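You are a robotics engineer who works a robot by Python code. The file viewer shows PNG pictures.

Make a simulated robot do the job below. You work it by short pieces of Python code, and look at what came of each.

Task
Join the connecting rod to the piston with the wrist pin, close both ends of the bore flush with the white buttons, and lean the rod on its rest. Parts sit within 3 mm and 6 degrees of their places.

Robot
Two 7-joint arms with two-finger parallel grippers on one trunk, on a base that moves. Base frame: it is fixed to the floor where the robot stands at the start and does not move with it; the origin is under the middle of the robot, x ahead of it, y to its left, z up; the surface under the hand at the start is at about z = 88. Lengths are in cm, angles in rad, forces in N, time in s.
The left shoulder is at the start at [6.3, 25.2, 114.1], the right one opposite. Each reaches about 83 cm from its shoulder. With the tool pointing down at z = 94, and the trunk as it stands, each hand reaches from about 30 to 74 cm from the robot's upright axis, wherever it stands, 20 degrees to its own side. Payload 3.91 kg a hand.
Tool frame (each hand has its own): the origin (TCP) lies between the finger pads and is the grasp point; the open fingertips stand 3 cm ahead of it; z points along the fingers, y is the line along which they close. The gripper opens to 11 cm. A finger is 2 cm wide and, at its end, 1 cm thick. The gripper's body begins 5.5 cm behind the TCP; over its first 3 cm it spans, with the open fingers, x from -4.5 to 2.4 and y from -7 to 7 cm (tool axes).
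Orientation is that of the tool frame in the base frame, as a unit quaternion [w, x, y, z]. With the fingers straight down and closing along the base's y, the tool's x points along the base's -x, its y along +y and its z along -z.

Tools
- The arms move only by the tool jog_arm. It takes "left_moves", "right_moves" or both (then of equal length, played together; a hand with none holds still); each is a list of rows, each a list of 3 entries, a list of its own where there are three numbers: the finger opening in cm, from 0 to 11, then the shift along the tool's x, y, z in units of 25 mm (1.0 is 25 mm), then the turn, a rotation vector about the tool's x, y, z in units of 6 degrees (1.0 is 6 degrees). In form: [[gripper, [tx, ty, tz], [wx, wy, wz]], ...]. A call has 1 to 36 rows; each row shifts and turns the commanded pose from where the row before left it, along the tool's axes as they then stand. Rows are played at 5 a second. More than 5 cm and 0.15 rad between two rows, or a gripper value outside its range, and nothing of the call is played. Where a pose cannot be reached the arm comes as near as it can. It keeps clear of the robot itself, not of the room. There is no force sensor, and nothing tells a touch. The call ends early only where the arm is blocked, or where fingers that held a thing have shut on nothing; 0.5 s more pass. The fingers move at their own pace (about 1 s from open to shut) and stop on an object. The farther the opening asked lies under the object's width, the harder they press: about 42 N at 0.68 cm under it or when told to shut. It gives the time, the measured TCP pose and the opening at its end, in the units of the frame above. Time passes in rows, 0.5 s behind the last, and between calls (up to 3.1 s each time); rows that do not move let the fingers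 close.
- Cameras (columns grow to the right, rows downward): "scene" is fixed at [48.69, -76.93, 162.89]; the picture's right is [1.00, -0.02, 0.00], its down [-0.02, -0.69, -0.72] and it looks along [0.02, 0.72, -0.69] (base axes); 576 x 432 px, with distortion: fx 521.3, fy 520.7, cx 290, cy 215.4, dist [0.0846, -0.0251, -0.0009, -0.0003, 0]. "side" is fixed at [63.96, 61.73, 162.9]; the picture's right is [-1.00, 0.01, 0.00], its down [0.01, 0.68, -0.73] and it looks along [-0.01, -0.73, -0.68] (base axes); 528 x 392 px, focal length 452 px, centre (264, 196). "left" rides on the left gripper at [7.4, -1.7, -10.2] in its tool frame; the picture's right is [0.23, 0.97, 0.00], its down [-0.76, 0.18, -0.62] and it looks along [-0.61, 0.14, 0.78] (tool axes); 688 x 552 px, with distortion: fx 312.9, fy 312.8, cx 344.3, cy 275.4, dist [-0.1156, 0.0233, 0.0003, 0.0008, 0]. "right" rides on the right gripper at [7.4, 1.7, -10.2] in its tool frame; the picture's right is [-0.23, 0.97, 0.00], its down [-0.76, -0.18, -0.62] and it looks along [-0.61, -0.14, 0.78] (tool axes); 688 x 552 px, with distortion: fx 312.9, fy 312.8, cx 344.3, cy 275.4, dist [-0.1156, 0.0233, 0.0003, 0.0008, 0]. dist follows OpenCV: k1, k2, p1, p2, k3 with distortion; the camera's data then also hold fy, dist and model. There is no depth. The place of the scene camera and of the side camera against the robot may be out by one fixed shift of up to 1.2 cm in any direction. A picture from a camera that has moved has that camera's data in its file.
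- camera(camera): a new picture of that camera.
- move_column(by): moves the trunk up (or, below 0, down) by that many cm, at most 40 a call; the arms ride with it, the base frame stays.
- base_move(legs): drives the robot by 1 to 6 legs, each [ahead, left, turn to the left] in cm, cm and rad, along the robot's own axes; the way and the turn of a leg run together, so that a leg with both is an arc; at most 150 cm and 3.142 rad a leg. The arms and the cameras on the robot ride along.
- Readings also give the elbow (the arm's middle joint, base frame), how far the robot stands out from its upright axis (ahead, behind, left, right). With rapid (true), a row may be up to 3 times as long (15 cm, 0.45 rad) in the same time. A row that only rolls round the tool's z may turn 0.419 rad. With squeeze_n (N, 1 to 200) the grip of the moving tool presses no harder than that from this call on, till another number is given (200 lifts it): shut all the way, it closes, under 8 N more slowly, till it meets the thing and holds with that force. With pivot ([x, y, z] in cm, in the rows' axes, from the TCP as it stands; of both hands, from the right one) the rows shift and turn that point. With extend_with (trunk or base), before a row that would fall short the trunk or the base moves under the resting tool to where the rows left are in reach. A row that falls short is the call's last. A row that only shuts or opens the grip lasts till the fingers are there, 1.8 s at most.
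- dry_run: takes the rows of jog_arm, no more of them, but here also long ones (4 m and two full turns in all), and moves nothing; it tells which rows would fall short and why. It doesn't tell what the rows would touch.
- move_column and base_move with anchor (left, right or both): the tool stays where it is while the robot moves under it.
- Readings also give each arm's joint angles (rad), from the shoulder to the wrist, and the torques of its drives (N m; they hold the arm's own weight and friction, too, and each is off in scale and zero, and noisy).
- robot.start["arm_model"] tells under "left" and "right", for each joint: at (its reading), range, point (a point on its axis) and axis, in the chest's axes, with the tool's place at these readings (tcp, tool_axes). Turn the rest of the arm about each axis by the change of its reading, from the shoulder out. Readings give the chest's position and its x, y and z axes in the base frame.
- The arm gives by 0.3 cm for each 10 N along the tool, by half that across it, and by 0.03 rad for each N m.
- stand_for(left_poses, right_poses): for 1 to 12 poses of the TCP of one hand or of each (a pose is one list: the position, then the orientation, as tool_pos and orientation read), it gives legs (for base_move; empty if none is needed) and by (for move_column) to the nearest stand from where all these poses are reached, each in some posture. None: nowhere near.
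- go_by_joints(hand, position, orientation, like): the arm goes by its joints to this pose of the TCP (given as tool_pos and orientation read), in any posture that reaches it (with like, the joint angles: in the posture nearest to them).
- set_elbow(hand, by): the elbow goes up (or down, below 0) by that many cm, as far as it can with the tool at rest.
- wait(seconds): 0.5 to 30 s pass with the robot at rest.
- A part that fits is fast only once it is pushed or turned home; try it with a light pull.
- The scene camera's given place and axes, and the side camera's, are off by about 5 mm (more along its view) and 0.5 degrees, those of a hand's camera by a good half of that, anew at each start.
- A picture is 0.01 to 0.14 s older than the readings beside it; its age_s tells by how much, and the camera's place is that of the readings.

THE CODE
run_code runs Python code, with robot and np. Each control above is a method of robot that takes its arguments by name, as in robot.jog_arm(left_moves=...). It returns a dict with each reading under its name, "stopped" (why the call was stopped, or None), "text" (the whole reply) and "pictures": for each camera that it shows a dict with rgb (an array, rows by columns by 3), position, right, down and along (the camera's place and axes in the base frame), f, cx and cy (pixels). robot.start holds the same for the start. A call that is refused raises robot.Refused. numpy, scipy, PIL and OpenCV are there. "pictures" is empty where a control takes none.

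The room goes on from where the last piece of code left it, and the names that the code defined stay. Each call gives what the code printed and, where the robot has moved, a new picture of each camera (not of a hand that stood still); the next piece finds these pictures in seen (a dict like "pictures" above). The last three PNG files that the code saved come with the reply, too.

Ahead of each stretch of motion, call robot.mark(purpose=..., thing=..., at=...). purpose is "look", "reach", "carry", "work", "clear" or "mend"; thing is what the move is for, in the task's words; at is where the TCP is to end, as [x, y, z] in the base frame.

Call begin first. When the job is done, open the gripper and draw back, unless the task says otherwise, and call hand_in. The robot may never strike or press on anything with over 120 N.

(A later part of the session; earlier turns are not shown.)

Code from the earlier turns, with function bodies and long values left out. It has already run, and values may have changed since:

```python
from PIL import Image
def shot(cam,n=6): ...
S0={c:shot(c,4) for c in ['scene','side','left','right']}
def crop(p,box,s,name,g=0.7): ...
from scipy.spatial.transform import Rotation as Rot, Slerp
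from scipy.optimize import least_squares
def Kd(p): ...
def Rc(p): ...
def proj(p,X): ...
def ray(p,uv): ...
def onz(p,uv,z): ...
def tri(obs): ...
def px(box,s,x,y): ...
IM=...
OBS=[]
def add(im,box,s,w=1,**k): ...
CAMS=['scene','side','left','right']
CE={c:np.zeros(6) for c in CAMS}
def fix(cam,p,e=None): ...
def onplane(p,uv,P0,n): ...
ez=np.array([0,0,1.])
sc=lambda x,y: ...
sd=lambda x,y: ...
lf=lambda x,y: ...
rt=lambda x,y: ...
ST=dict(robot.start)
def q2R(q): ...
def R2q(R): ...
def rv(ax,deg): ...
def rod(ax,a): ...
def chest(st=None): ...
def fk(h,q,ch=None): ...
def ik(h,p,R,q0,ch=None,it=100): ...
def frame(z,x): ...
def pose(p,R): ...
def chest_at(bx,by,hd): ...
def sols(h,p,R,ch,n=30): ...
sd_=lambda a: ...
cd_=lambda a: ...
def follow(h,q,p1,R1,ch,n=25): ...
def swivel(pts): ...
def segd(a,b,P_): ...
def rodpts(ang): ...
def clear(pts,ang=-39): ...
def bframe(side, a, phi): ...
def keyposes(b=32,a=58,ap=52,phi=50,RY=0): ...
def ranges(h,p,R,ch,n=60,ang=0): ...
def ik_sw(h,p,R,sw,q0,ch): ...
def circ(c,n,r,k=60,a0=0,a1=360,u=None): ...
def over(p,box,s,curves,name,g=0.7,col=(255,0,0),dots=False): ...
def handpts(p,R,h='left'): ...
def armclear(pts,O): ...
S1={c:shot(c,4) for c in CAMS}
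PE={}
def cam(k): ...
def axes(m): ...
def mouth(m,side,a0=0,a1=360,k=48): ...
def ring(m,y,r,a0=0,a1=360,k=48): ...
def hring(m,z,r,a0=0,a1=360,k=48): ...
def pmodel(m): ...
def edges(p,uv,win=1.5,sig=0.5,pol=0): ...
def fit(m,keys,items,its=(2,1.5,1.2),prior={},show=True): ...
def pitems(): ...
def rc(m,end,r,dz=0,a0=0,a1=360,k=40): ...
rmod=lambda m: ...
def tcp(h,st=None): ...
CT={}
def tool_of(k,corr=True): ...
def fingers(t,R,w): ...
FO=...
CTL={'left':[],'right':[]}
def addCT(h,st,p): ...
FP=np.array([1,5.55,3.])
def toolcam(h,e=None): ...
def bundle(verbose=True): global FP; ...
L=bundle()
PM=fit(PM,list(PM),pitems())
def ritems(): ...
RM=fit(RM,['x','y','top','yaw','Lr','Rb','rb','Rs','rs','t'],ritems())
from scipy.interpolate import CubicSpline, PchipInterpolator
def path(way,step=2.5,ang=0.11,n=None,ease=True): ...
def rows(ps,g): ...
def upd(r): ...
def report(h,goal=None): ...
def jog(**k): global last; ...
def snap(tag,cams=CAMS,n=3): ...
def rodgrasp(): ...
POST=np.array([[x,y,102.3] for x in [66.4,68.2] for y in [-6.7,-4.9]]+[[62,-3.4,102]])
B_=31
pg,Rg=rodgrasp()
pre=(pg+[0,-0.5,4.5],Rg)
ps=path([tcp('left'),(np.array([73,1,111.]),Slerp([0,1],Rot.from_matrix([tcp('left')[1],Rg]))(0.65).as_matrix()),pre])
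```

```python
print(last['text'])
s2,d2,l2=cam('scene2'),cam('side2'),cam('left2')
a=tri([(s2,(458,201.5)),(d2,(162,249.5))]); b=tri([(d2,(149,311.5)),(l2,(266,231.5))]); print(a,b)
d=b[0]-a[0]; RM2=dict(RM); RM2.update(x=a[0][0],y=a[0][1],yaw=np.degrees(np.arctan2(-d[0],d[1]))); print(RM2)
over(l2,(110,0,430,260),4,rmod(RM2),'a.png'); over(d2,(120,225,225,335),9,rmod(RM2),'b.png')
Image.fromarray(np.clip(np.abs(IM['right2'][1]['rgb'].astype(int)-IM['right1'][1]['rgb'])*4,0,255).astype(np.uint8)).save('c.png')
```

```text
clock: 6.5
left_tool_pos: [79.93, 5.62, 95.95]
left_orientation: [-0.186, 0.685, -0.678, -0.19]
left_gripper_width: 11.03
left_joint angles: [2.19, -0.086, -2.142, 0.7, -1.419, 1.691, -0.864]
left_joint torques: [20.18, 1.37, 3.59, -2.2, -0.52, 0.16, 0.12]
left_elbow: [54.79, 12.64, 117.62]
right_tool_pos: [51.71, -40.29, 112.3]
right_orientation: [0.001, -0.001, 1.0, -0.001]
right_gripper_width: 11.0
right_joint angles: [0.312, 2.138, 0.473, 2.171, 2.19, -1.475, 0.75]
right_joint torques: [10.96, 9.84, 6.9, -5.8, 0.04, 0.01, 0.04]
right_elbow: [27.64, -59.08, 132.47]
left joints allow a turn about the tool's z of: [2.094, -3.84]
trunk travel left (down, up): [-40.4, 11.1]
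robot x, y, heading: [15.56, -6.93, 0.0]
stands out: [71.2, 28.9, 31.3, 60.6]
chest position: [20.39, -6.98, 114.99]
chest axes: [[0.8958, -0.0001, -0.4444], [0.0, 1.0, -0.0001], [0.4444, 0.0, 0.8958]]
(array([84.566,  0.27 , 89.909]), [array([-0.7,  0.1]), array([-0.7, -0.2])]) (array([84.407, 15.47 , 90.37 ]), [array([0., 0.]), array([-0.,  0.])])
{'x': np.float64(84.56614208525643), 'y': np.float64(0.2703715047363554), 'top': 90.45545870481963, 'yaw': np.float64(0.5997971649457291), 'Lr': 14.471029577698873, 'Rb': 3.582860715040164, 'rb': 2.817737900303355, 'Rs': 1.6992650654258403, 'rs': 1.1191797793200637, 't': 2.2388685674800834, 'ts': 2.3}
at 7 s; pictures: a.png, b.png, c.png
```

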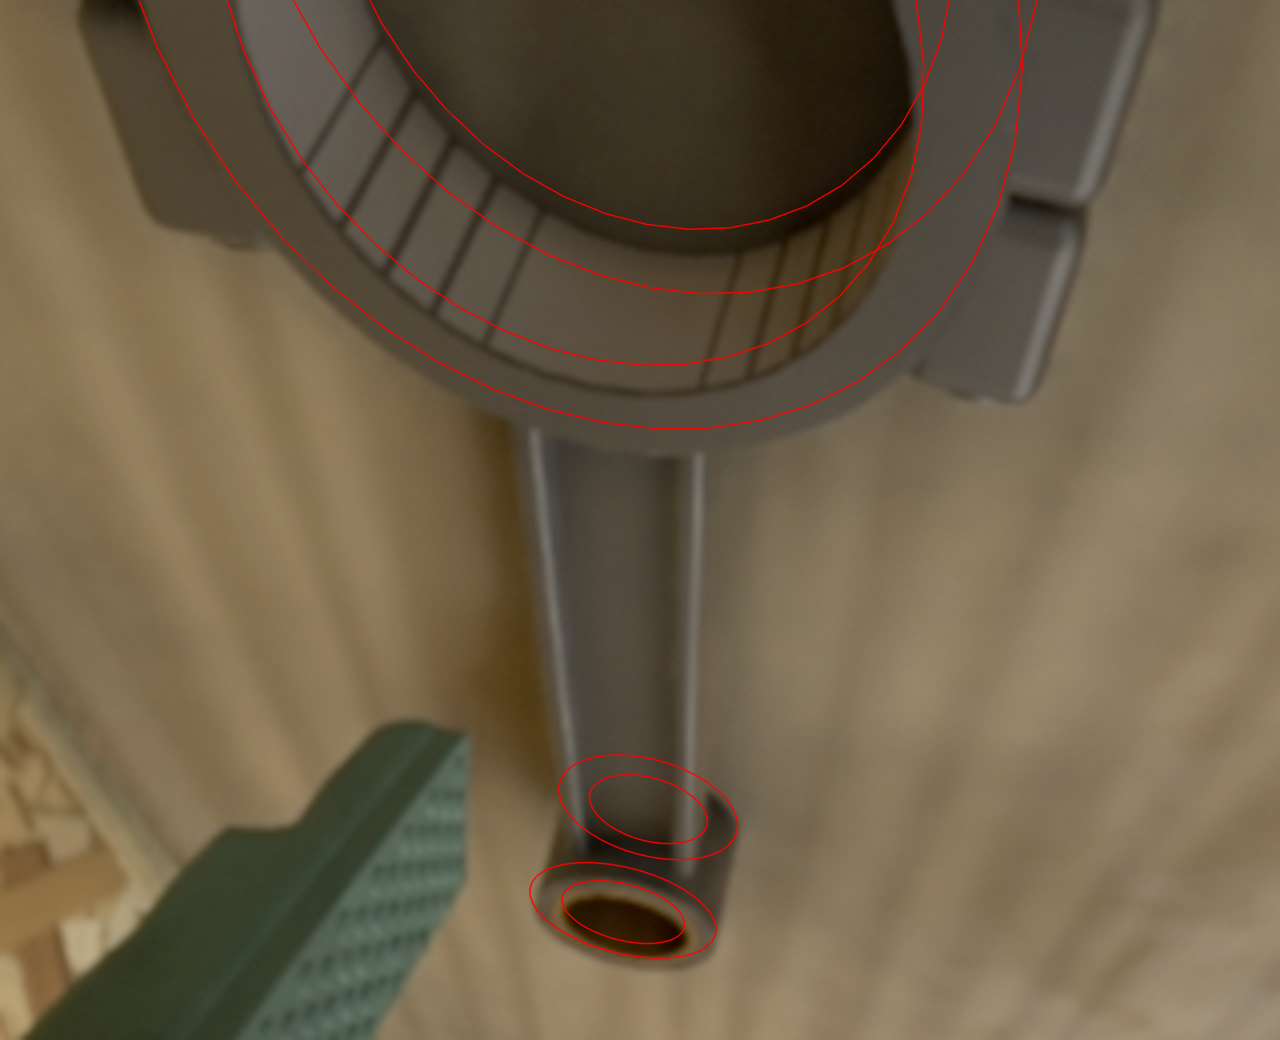

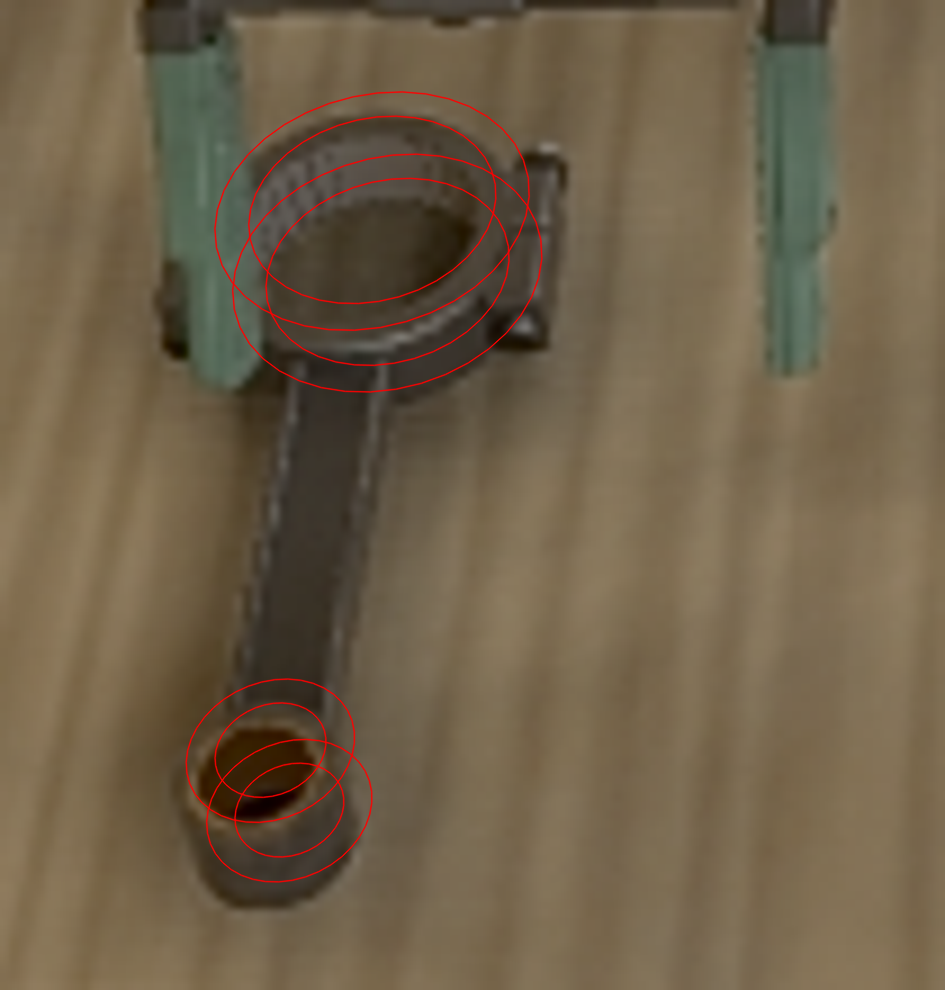

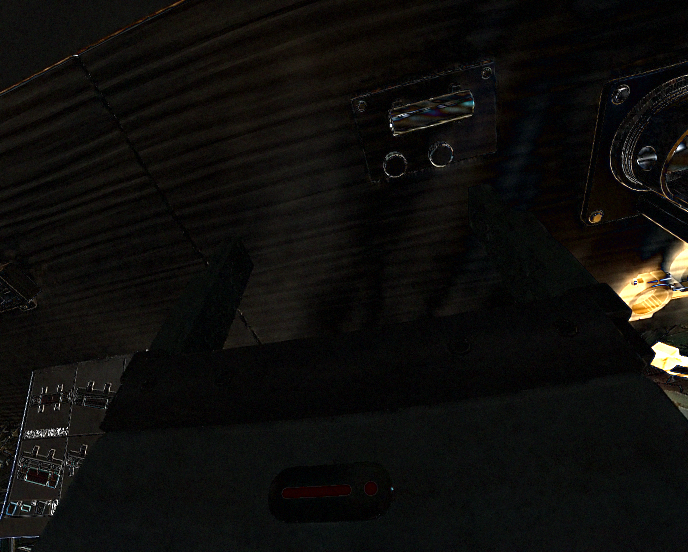

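```python
RM2.update(x=84.62,y=0.75,yaw=-0.2)
def ritems2():
    s2,d2,l2=cam('scene2'),cam('side2'),cam('left2')
    return [(d2,lambda m:rc(m,0,m['Rb'],0,220,310)),(d2,lambda m:rc(m,0,m['rb'],-m['t'],215,320)),(d2,lambda m:rc(m,1,m['rs'])),(d2,lambda m:rc(m,1,m['Rs'],-m['t'],30,170)),
   (s2,lambda m:rc(m,0,m['Rb'],-m['t'],220,310)),(s2,lambda m:rc(m,0,m['rb'],-m['t'],40,130)),(s2,lambda m:rc(m,0,m['Rb'],0,215,325)),
   (l2,lambda m:rc(m,0,m['Rb'],0,30,145)),(l2,lambda m:rc(m,0,m['rb'],-m['t'],20,130)),(l2,lambda m:rc(m,1,m['rs'])),(l2,lambda m:rc(m,1,m['Rs'],0,0,180))]
RM2=fit(RM2,['x','y','yaw'],ritems2(),its=(3,2,1.2))
RM2=fit(RM2,['x','y','top','yaw','Lr','Rb','rb','Rs','rs','t'],ritems2())
over(cam('left2'),(110,0,430,260),4,rmod(RM2),'a.png')
RM0=RM; RM=RM2
cp,cR=chest()
for mv in [(5,-7),(6,-8)]:
    ch=(cp+[mv[0],mv[1],0],cR); pg,Rg=rodgrasp(); q=np.array(ST['left_joint angles'])
    for sw in [45,60,75,90]:
        q,m,c=ik_sw('left',pg,Rg,sw,q,ch); print(mv,sw,q.round(2),round(m,2),armclear(fk('left',q,ch)[2],np.r_[POST,[[62.3,-8.5,102],[64,-5,102]]]).round(1))
print(swivel(fk('left',ST['left_joint angles'])[2]))
```

```text
{'x': 84.833, 'y': 0.872, 'yaw': 1.625}
 res ['0.28/0.11', '0.04/0.24', '0.03/0.70', '-0.11/0.53', '0.00/0.12', '-0.18/0.14', '-0.15/0.28', '0.08/0.29', '0.03/0.18', '-0.06/0.33', '0.23/0.28']
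{'x': 84.837, 'y': 0.883, 'top': 90.41, 'yaw': 1.645, 'Lr': 14.511, 'Rb': 3.57, 'rb': 2.823, 'Rs': 1.698, 'rs': 1.133, 't': 2.186}
 res ['0.07/0.12', '0.05/0.23', '0.07/0.73', '0.06/0.49', '-0.09/0.11', '-0.11/0.15', '-0.09/0.24', '0.04/0.32', '0.02/0.19', '0.02/0.25', '0.01/0.19']
(5, -7) 45 [ 2.18 -0.11 -2.34  0.72 -1.27  1.57 -0.84] 0.23 5.2
(5, -7) 60 [ 2.1  -0.05 -2.09  0.72 -1.51  1.66 -0.82] 0.35 4.7
(5, -7) 75 [ 2.02 -0.02 -1.85  0.72 -1.76  1.76 -0.82] 0.25 3.9
(5, -7) 90 [ 1.94 -0.01 -1.61  0.72 -2.01  1.85 -0.85] 0.16 2.9
(6, -8) 45 [ 2.22 -0.05 -2.33  0.85 -1.27  1.54 -0.78] 0.23 6.1
(6, -8) 60 [ 2.13  0.01 -2.1   0.85 -1.51  1.65 -0.76] 0.36 5.5
(6, -8) 75 [ 2.04  0.05 -1.85  0.85 -1.75  1.76 -0.76] 0.24 4.6
(6, -8) 90 [ 1.94  0.07 -1.6   0.85 -1.99  1.87 -0.8 ] 0.14 3.6
55.44204937732769
at 7 s; pictures: a.png
```

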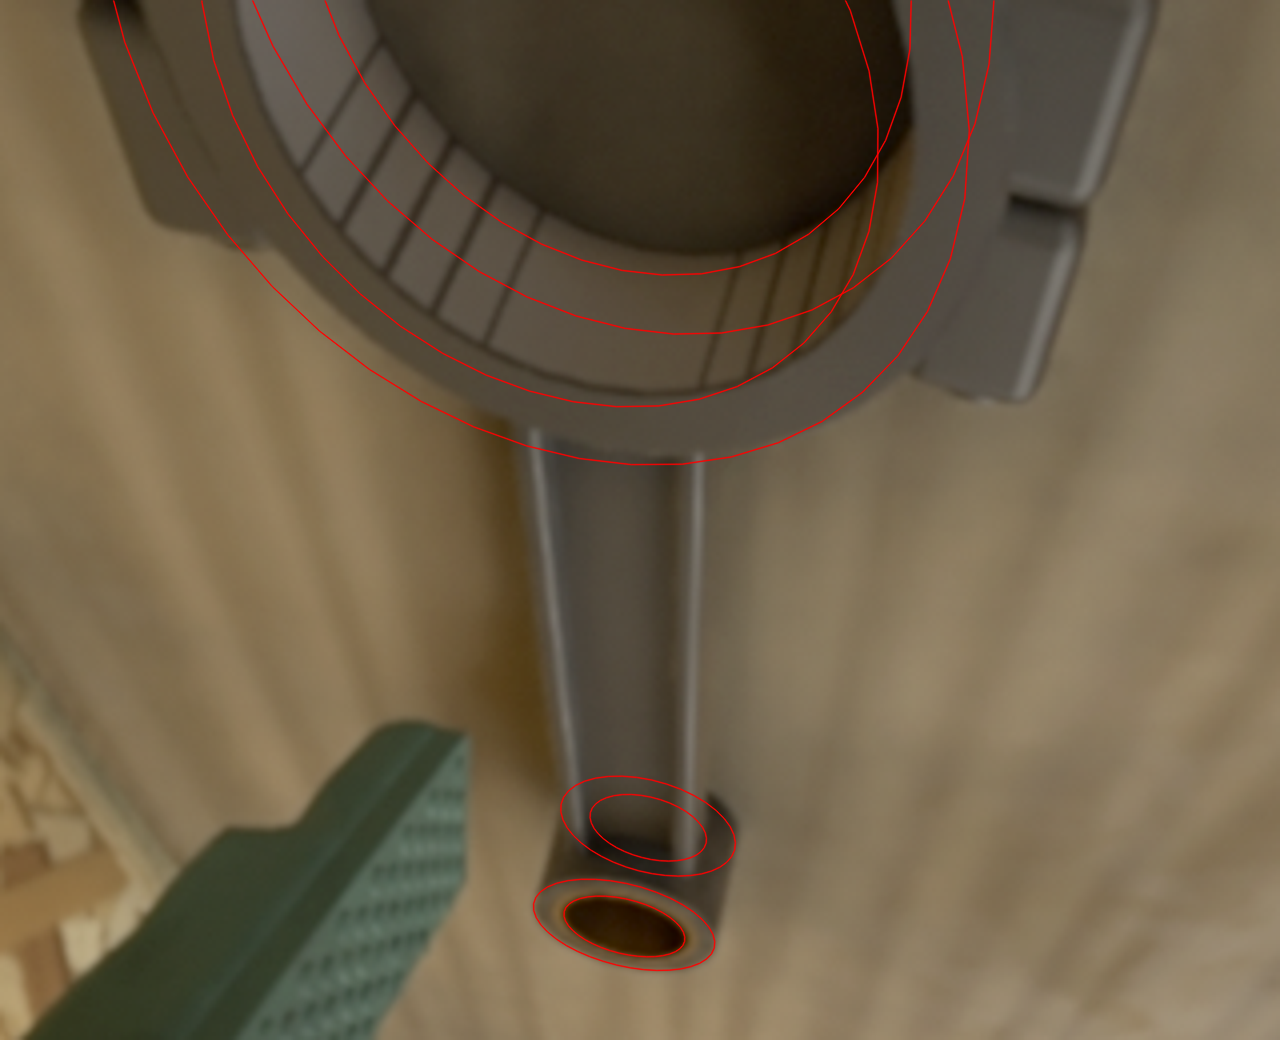

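```python
it=ritems2()
m0=dict(RM2); m0.update(x=84.58,y=0.65,yaw=0.6)
mL=fit(m0,['x','y','yaw','Lr','top'],it[7:],its=(6,3,2,1.2))
mF=fit(dict(m0,x=84.8,y=.9),['x','y','yaw','top'],it[:7],its=(2,1.5,1.2))
over(cam('left2'),(110,0,430,260),4,rmod(mL),'a.png'); over(cam('side2'),(120,225,225,335),9,rmod(mF)+[(c,(0,255,0)) for c in fingers(*tool_of('left2'),11.2)],'b.png')
over(cam('left2'),(610,80,688,180),8,[L['C'][None]],'c.png')
print(tool_of('left2')[0],ST['left_tool_pos'],fk('left',ST['left_joint angles'])[0])
```

```text
{'x': 84.503, 'y': 0.455, 'yaw': 0.564, 'Lr': 14.58, 'top': 90.579}
 res ['-0.22/0.29', '0.24/0.35', '0.17/0.23', '0.16/0.14']
{'x': 84.816, 'y': 0.878, 'yaw': 0.873, 'top': 90.407}
 res ['0.08/0.11', '0.07/0.25', '0.05/0.39', '-0.04/0.14', '-0.07/0.11', '-0.16/0.13', '-0.08/0.22']
[79.805  5.465 96.073] [79.93, 5.62, 95.95] [80.05   5.754 95.866]
at 7 s; pictures: a.png, b.png, c.png
```

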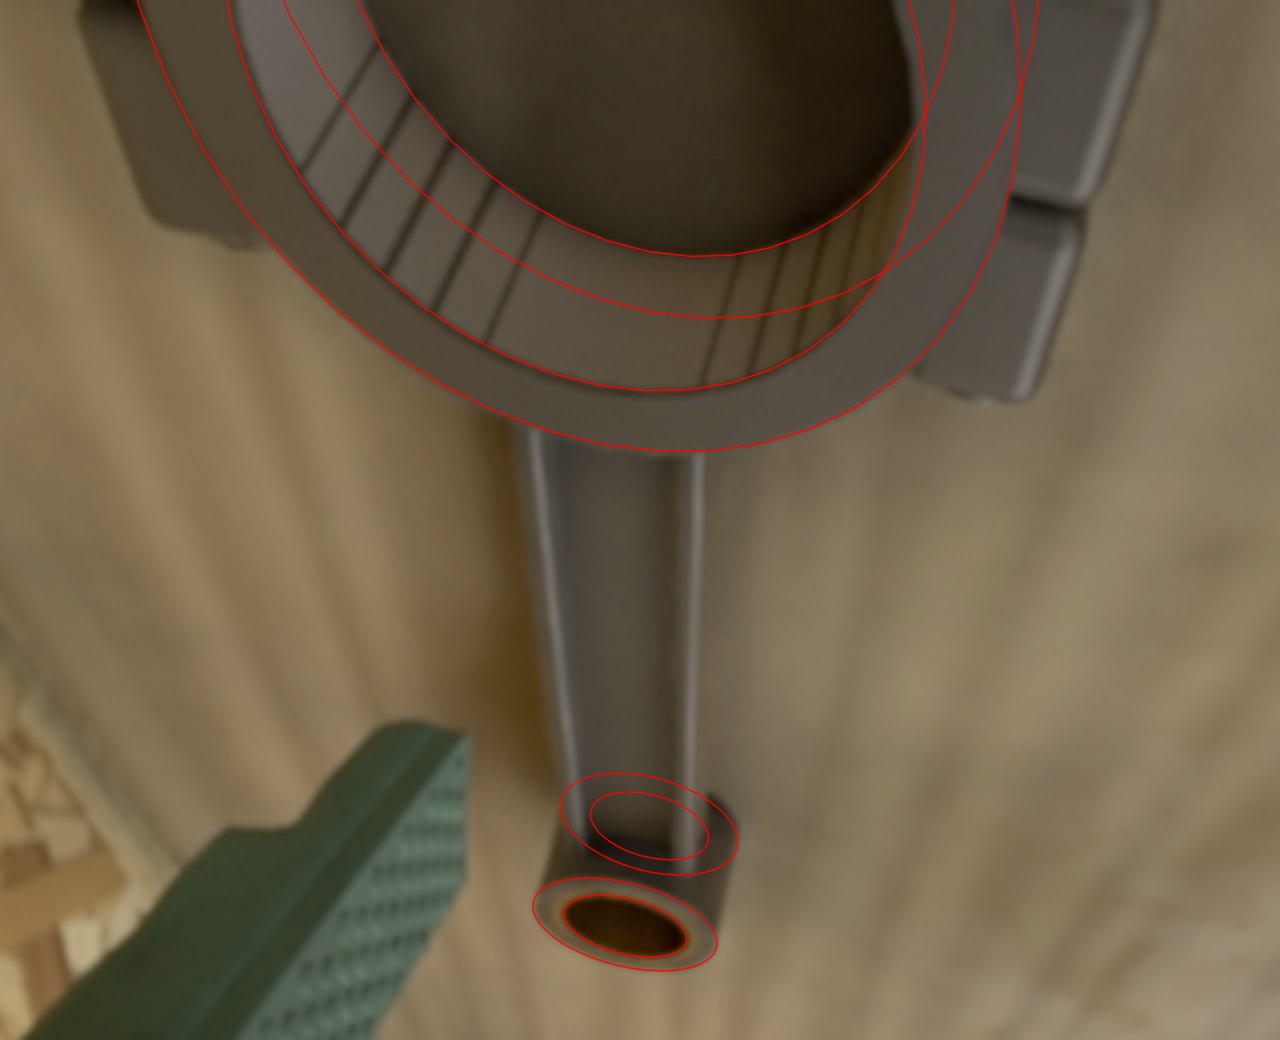

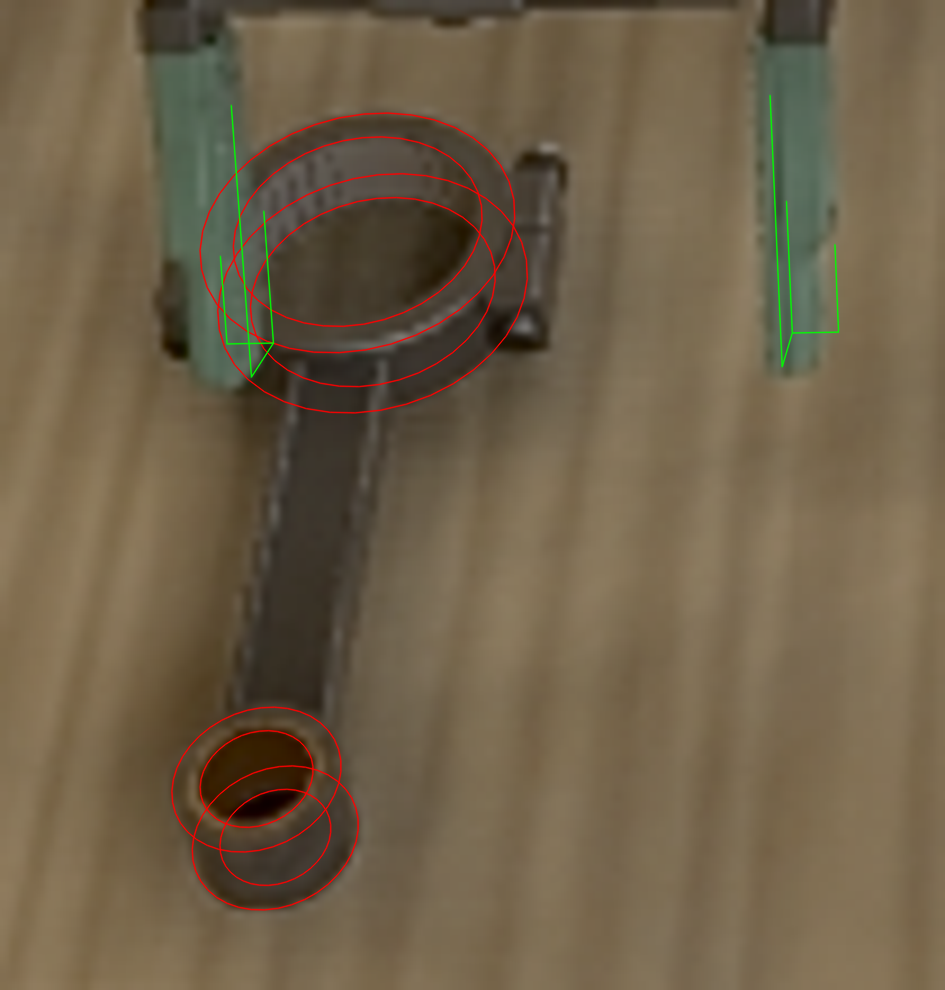

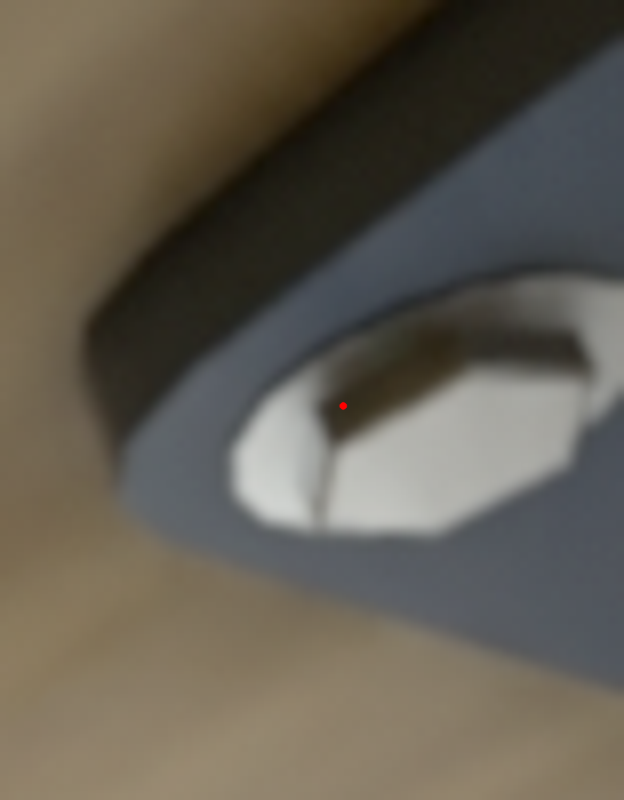

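```python
print(seen['left']['position'] if 'left' in seen else None,IM['left2'][1]['position'],IM['right2'][1]['position'],IM['right1'][1]['position'])
CMD={'left':pre}
robot.mark(purpose='reach',thing='connecting rod',at=[84.8,-0.3,91.6])
r=robot.base_move(legs=[[5.5,-7.3,0]]); upd(r); print(r['text'])
snap('3'); print(tool_of('left3')[0],tool_of('right3')[0],fk('left',ST['left_joint angles'])[0])
```

```text
[ 81.83  -6.07 101.02] [ 81.83  -6.07 101.02] [ 44.29 -38.5  122.64] [ 44.32 -38.57 122.55]
clock: 9.3
left_tool_pos: [80.28, 5.26, 96.05]
left_orientation: [-0.187, 0.685, -0.678, -0.19]
left_gripper_width: 11.03
left_joint angles: [2.192, -0.086, -2.142, 0.703, -1.421, 1.691, -0.862]
left_joint torques: [19.54, 1.0, 3.7, -2.51, -0.47, 0.32, 0.05]
left_elbow: [55.15, 12.39, 117.73]
right_tool_pos: [52.12, -40.74, 112.27]
right_orientation: [0.0, -0.001, 1.0, -0.001]
right_gripper_width: 11.0
right_joint angles: [0.311, 2.138, 0.473, 2.171, 2.19, -1.475, 0.75]
right_joint torques: [11.15, 10.06, 7.03, -5.78, 0.04, -0.03, 0.06]
right_elbow: [28.1, -59.74, 132.37]
trunk travel left (down, up): [-40.4, 11.0]
robot x, y, heading: [16.02, -7.34, -0.005]
stands out: [71.2, 28.9, 31.3, 60.6]
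chest position: [20.56, -7.37, 114.96]
chest axes: [[0.8958, 0.0, -0.4444], [0.0, 1.0, 0.0], [0.4444, 0.0, 0.8958]]
stopped in leg 1: the robot was blocked (the scanner: something stands in the base's way); the commanded pose is now the measured one
[80.109  5.095 95.955] [ 52.075 -40.794 112.484] [80.228  5.345 95.923]
at 9 s; pictures: scene, right, left, side
```

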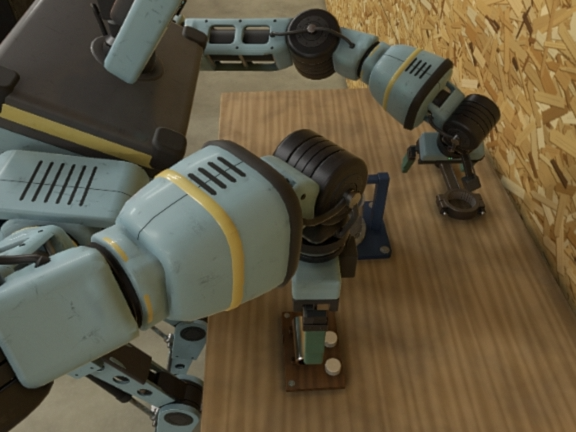

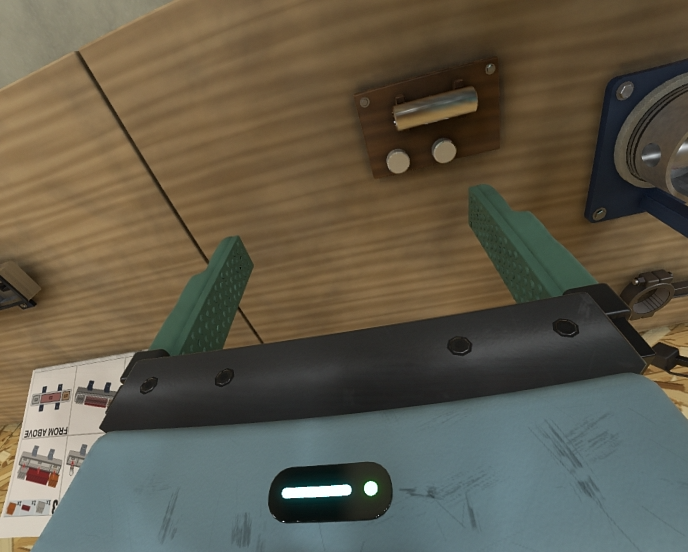

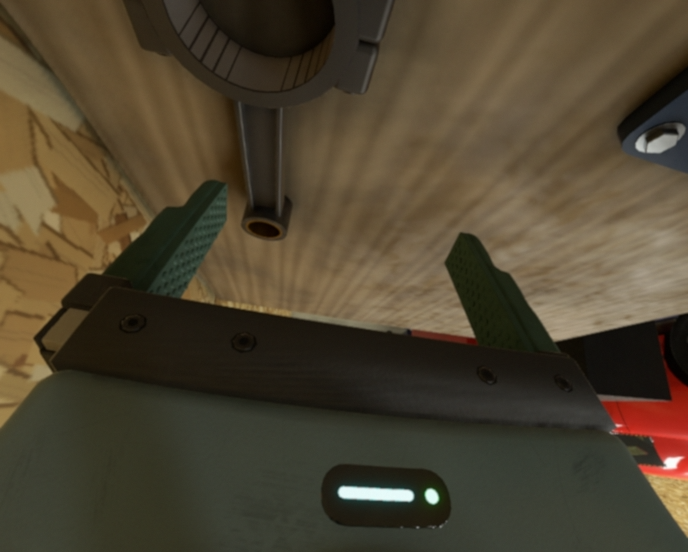

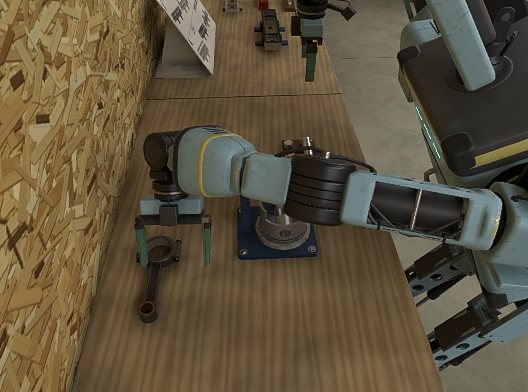

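```python
def ritemsN(tag):
    s2,d2,l2=cam('scene'+tag),cam('side'+tag),cam('left'+tag)
    return [(d2,lambda m:rc(m,0,m['Rb'],0,220,310)),(d2,lambda m:rc(m,0,m['rb'],-m['t'],215,320)),(d2,lambda m:rc(m,1,m['rs'])),(d2,lambda m:rc(m,1,m['Rs'],-m['t'],30,170)),
   (s2,lambda m:rc(m,0,m['Rb'],-m['t'],220,310)),(s2,lambda m:rc(m,0,m['rb'],-m['t'],40,130)),(s2,lambda m:rc(m,0,m['Rb'],0,215,325)),
   (l2,lambda m:rc(m,0,m['Rb'],0,30,145)),(l2,lambda m:rc(m,0,m['rb'],-m['t'],20,130)),(l2,lambda m:rc(m,1,m['rs'])),(l2,lambda m:rc(m,1,m['Rs'],0,0,180))]
Image.fromarray(np.hstack([over(cam('scene'+k),(425,170,495,230),8,rmod(mF),None) for k in '23'])).save('a.png')
Image.fromarray(np.hstack([over(cam('side'+k),(125,228,195,335),8,rmod(mF),None) for k in '23'])).save('b.png')
over(cam('left3'),(110,0,430,260),4,rmod(mL),'c.png')
RM=dict(mF)
for B_ in [31,20,0]:
    pg,Rg=rodgrasp()
    print(B_,robot.stand_for(left_poses=[pose(pg,Rg),pose(pg+[0,0,5],Rg)])['text'])
    print(robot.dry_run(left_moves=rows([tcp('left'),(pg+[0,0,4.5],Rg),(pg,Rg)],11))['text'])
```

```text
31 legs: [[-7.5, -7.5, 0.0], [0.0, 0.0, -1.047]]
by: 0.0
left hand would fall short: row 1, 2 (row 1: the arm would meet the robot's body; short by 4.9 cm and 0.0 rad; no clear posture reaches the last pose from here; it does with the base 10.0 cm ahead and 0.0 to the left; it does with the tool turned by [-0.367, -0.332, -0.192] rad about the base axes; with extend_with the robot looks for a place from which the rows are in reach)
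20 legs: [[-7.5, -7.5, 0.0], [0.0, 0.0, -1.047]]
by: 0.0
left hand would fall short: row 1, 2 (row 1: the arm is stretched; short by 3.8 cm and 0.087 rad; no clear posture reaches the last pose from here; it does with the base 10.0 cm ahead and 0.0 to the left; it does with the tool turned by [0.0, -0.489, -0.175] rad about the base axes; with extend_with the robot looks for a place from which the rows are in reach)
0 legs: [[-7.5, 0.0, 0.0], [0.0, 0.0, -1.047]]
by: 0.0
left hand would fall short: row 1, 2 (row 1: the arm is stretched; short by 0.5 cm and 0.035 rad; the last pose is in reach with the trunk moved by -5.0 cm; with extend_with the robot looks for a place from which the rows are in reach)
at 9 s; pictures: scene, side, a.png, b.png, c.png
```

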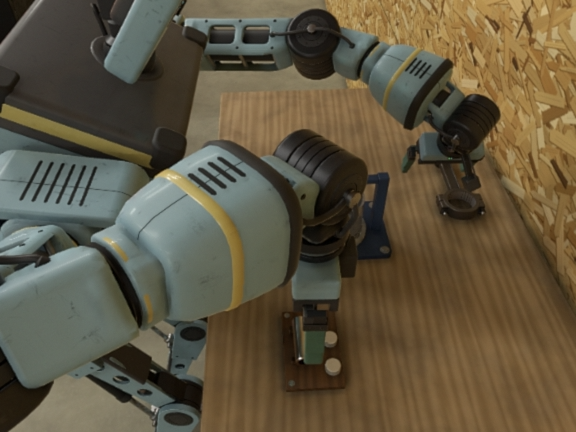

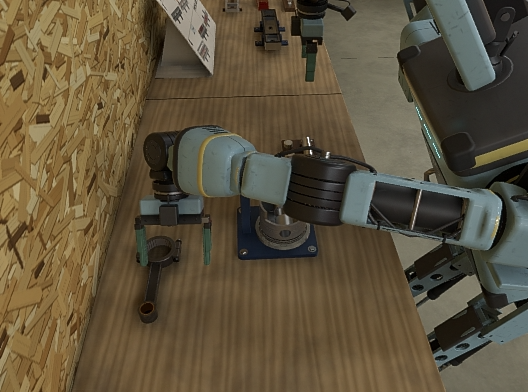

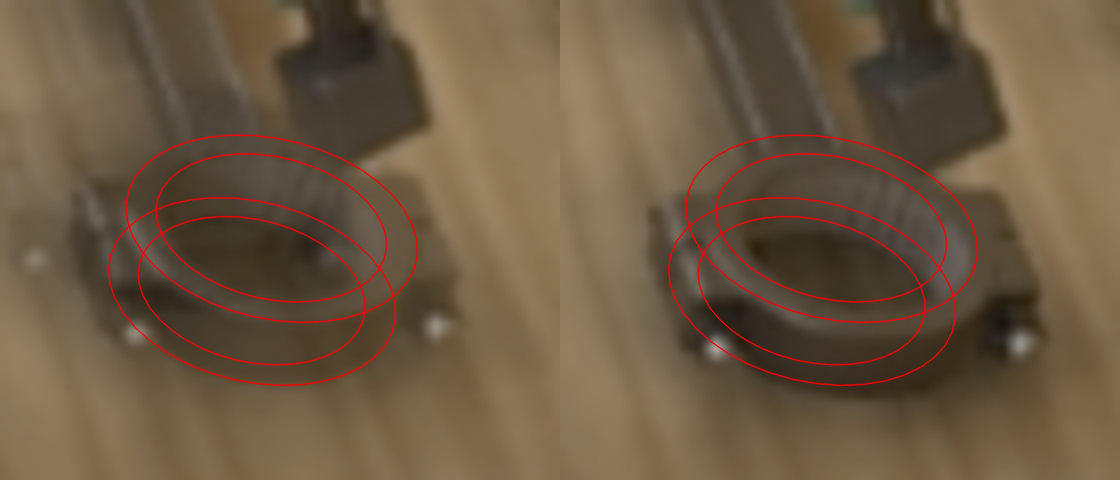

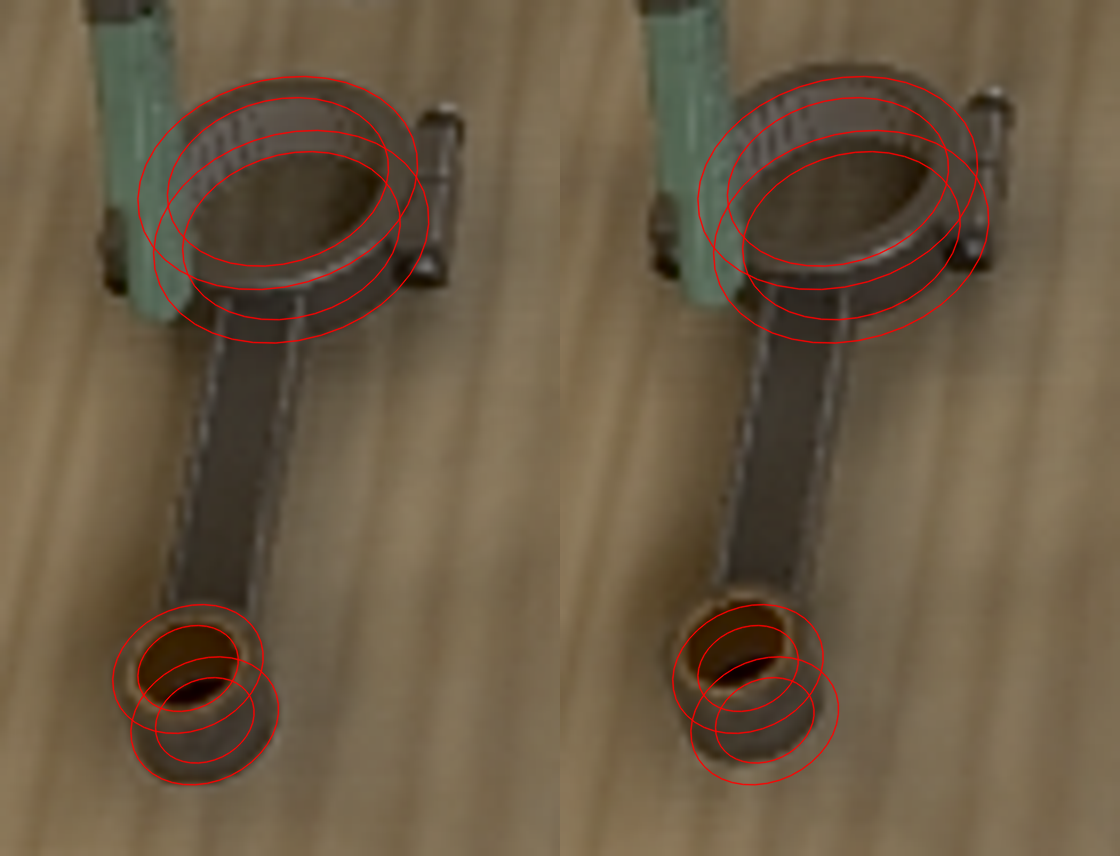

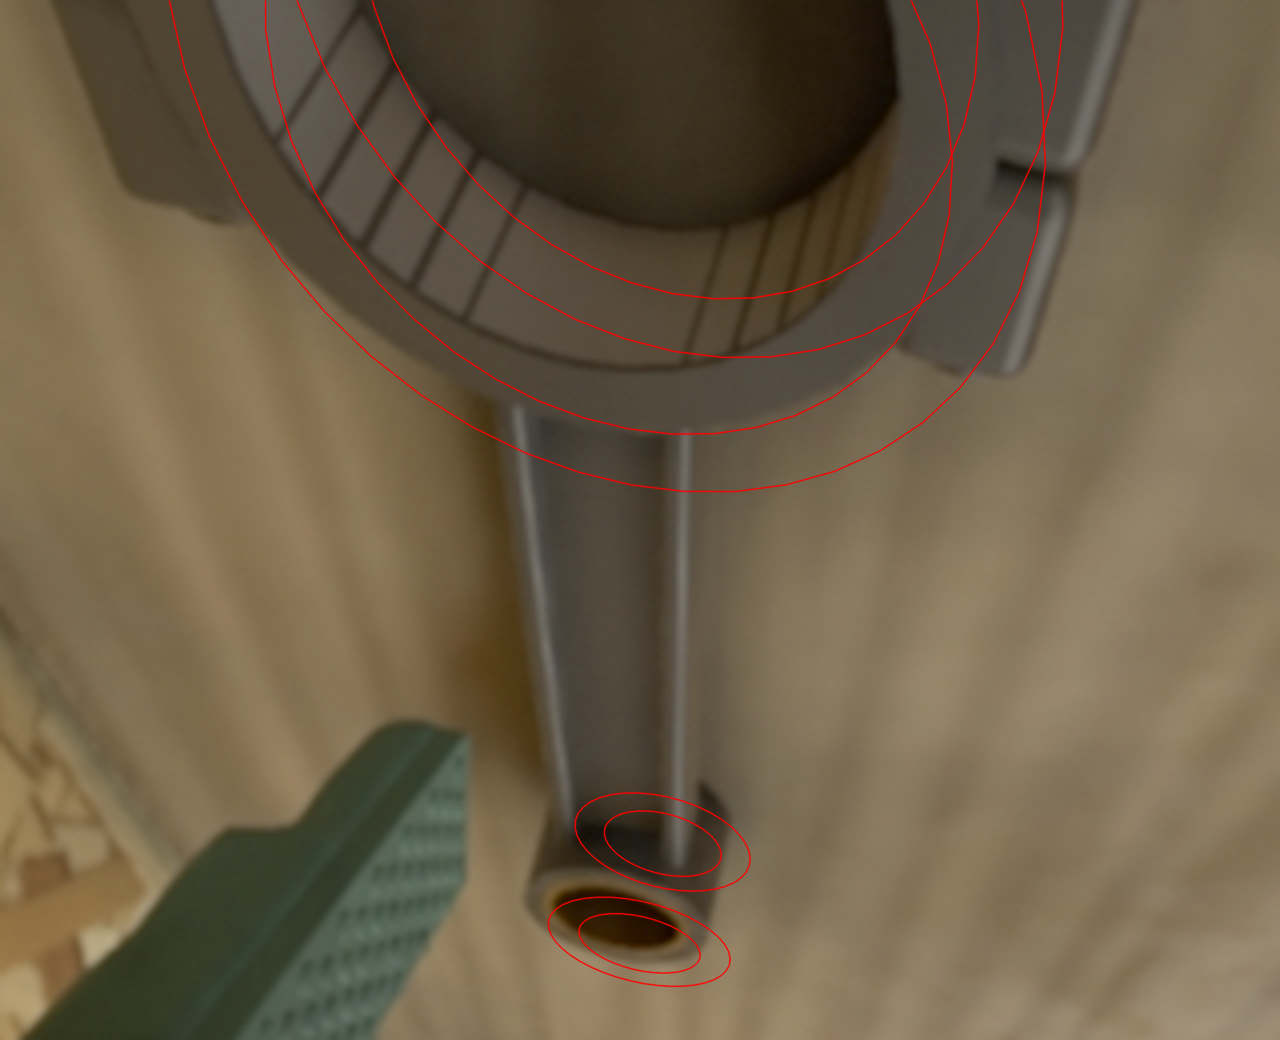

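```python
robot.mark(purpose='reach',thing='connecting rod',at=[85.3,-0.9,91.6])
r=robot.base_move(legs=[[-0.5,-6.5,-0.38]],anchor='left'); upd(r); print(r['text'])
snap('4'); print(tool_of('left4')[0],tool_of('right4')[0],fk('left',ST['left_joint angles'])[0])
RM.update(x=85.25,y=0.3); B_=31; pg,Rg=rodgrasp()
print(robot.dry_run(left_moves=rows([tcp('left'),(pg+[0,0,4.5],Rg),(pg,Rg)],11))['text'])
```

```text
clock: 13.2
left_tool_pos: [80.29, 5.56, 95.91]
left_orientation: [-0.186, 0.686, -0.678, -0.188]
left_gripper_width: 11.03
left_joint angles: [2.435, 0.716, -2.297, 1.436, -1.497, 1.627, -0.595]
left_joint torques: [16.44, -2.28, 5.74, -2.01, -0.45, 0.28, -0.01]
left_elbow: [60.52, 16.81, 122.72]
right_tool_pos: [35.57, -57.79, 112.35]
right_orientation: [-0.001, 0.188, 0.982, 0.0]
right_gripper_width: 11.0
right_joint angles: [0.311, 2.138, 0.473, 2.171, 2.19, -1.475, 0.75]
right_joint torques: [10.81, 10.51, 7.03, -5.81, 0.04, -0.03, 0.05]
right_elbow: [6.01, -66.63, 132.28]
trunk travel left (down, up): [-40.4, 11.0]
robot x, y, heading: [14.41, -13.43, -0.378]
stands out: [63.6, 28.9, 53.3, 60.6]
chest position: [18.6, -15.13, 114.99]
chest axes: [[0.8326, -0.3306, -0.4443], [0.369, 0.9294, 0.0001], [0.413, -0.164, 0.8959]]
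[80.143  5.445 96.096] [ 35.563 -57.854 112.545] [80.24   5.629 95.938]
every row is in reach
at 13 s; pictures: scene, right, side
```

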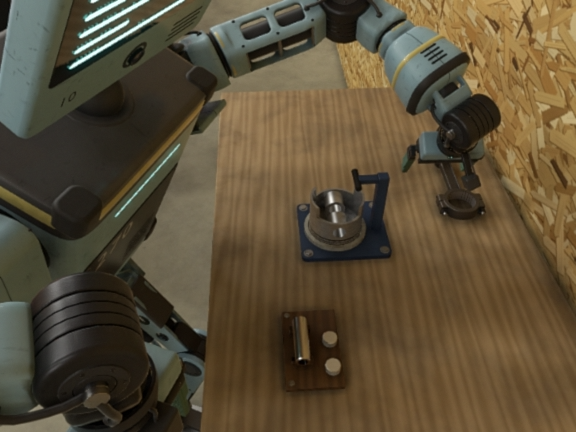

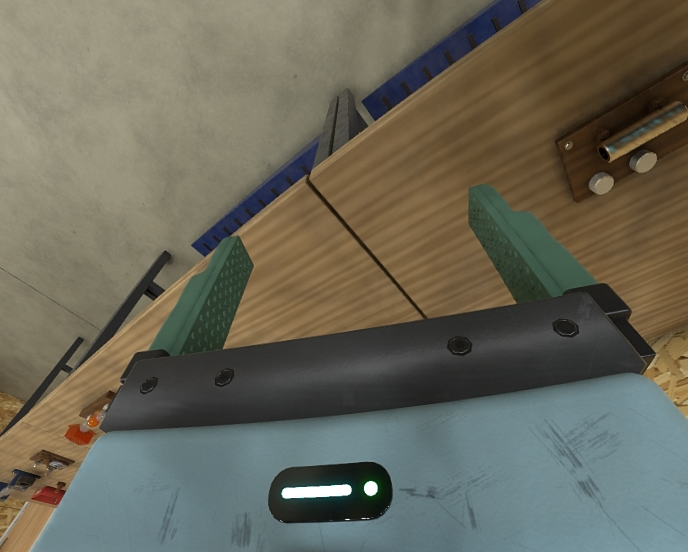

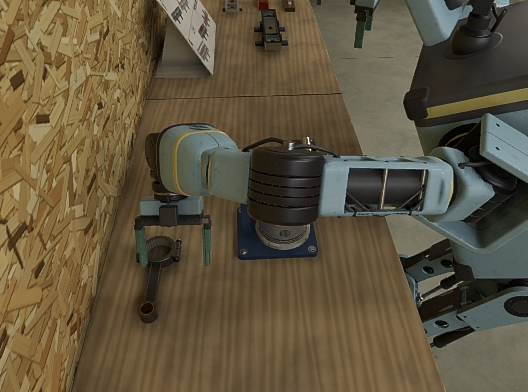

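```python
PAIR={'left':[],'right':[]}
rd={'0':robot.start,
    '1':{'left_tool_pos':[59.05,-4.76,118.88],'left_orientation':[0.001,-0.001,1,0],'right_tool_pos':[51.8,-40.41,112.41],'right_orientation':[0.001,-0.001,1,-0.001]},
    '2':last,'3':{'left_tool_pos':[80.28,5.26,96.05],'left_orientation':[-0.187,0.685,-0.678,-0.19],'right_tool_pos':[52.12,-40.74,112.27],'right_orientation':[0,-0.001,1,-0.001]},'4':dict(ST)}
for h in PAIR:
    for k,st in rd.items():
        p=IM[h+k][1]; p.setdefault('pos0',p['position'].copy()); t,R=tcp(h,st); PAIR[h].append((t,R,p['pos0'],Rc(p)))
        c=np.array([7.4,-1.7 if h=='left' else 1.7,-10.2])
        print(h,k,(p['pos0']-t-R@c).round(2),(R.T@(p['pos0']-t)).round(2),Rot.from_matrix(R.T@Rc(p)).as_rotvec())
```

```text
left 0 [ 0.03 -0.19  0.  ] [  7.37  -1.89 -10.2 ] [-0.567 -0.451  1.286]
left 1 [ 0.01 -0.23 -0.06] [  7.39  -1.93 -10.14] [-0.566 -0.45   1.287]
left 2 [ 0.06 -0.13  0.11] [  7.45  -1.76 -10.36] [-0.565 -0.452  1.287]
left 3 [ 0.05 -0.13 -0.1 ] [  7.57  -1.75 -10.18] [-0.567 -0.449  1.288]
left 4 [ 0.07 -0.08  0.17] [  7.39  -1.77 -10.39] [-0.567 -0.45   1.287]
right 0 [ 0.01  0.14 -0.03] [  7.39   1.84 -10.17] [-0.478 -0.603  1.726]
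right 1 [-0.06  0.13 -0.04] [  7.46   1.83 -10.16] [-0.478 -0.602  1.726]
right 2 [0.   0.08 0.16] [  7.4    1.78 -10.36] [-0.477 -0.602  1.726]
right 3 [-0.07  0.06  0.18] [  7.47   1.76 -10.38] [-0.479 -0.601  1.727]
right 4 [-0.01  0.08  0.14] [  7.44   1.77 -10.34] [-0.481 -0.605  1.723]
at 13 s; pictures: none, as the robot has not moved
```

```python
for h in PAIR:
    CTL[h]=[(R.T@(p-t),R.T@Rk) for t,R,p,Rk in PAIR[h]]
    CT[h]=(np.mean([c[0] for c in CTL[h]],0),Rot.from_matrix([c[1] for c in CTL[h]]).mean().as_matrix()); print(CT[h][0])
def blend(h,p,st):
    p.setdefault('pos0',p['position'].copy()); t,R=tcp(h,st); p['position']=(p['pos0']+t+R@CT[h][0])/2
for h in PAIR:
    for k,st in rd.items(): blend(h,IM[h+k][1],st)
def upd(r): ST.update({k:v for k,v in r.items() if k!='pictures'})
def shot(cam,n=3):
    robot.camera(camera=cam); ims=[]
    for i in range(n):
        p=robot.camera(camera=cam)['pictures'][cam]; ims.append(p['rgb'].astype(float))
    p=dict(p); p['rgb']=np.clip(np.mean(ims,0)+.5,0,255).astype(np.uint8); return p
def snap(tag,cams=CAMS,n=3):
    for c in cams:
        IM[c+tag]=(c,shot(c,n))
        if c in PAIR: blend(c,IM[c+tag][1],ST)
L=bundle()
it=ritemsN('4')
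mF=fit(dict(RM,x=85.25,y=.3),['x','y','yaw','top'],it[:7],its=(2,1.5,1.2))
mL=fit(dict(mF,x=mF['x']-.2,y=mF['y']-.25,top=90.5),['x','y','yaw','top'],it[7:],its=(6,4,3,2,1.2))
mL=fit(mL,['x','y','yaw','top','Lr','t','rb'],it[7:],its=(2,1.2))
over(cam('left4'),(110,0,430,260),4,rmod(mL),'a.png'); over(cam('side4'),(120,225,225,335),9,rmod(mF)+[(c,(0,255,0)) for c in fingers(*tool_of('left4'),11.2)],'b.png')
print(tool_of('left4')[0])
```

```text
[  7.434  -1.816 -10.254]
[  7.429   1.8   -10.282]
scene [ 0.124  1.428 -0.333] [-0.323 -0.059 -0.396]
side [0.332 0.118 0.421] [-0.104 -0.202  0.012]
left [0.047 0.146 0.132] [0.016 0.081 0.19 ]
right [-0.351 -0.027 -0.102] [-0.08  -0.256 -0.17 ]
FP [0.974 5.632 2.999] {}
rms 0.166 fing 0.22 []
A [ 53.63 -12.64  89.08]; B [53.08 -0.23 89.14]; C [67.48  0.38 89.09]; D [ 67.98 -12.03  89.19]; E [ 62.36  -8.6  101.47]; F [ 62.12  -3.46 101.45]; G [ 49.95 -38.79  89.06]; H [ 49.36 -26.59  89.1 ]; MN [ 59.29 -11.08  92.91]; RB [80.04  7.43 90.46]; RS [79.76 21.89 90.63]; T1 [ 49.25 -39.66  88.72]; T2 [ 48.6  -25.74  88.77]; T3 [ 57.33 -25.37  88.88]; T4 [ 57.96 -39.3   88.9 ]; U1 [ 56.27 -36.47  90.15]; U2 [ 56.15 -31.64  90.16]
{'x': 85.207, 'y': 0.278, 'yaw': 0.962, 'top': 90.398}
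 res ['0.08/0.13', '0.18/0.24', '0.03/0.39', '-0.01/0.14', '-0.04/0.15', '-0.11/0.15', '-0.11/0.28']
{'x': 85.094, 'y': 0.049, 'yaw': 0.662, 'top': 90.535}
 res ['-0.07/0.41', '0.13/0.34', '0.25/0.25', '0.13/0.18']
{'x': 85.16, 'y': 0.278, 'yaw': 0.671, 'top': 90.312, 'Lr': 14.753, 't': 2.211, 'rb': 2.771}
 res ['-0.04/0.33', '-0.00/0.16', '0.02/0.18', '-0.00/0.09']
[80.257  5.546 95.982]
at 13 s; pictures: a.png, b.png
```

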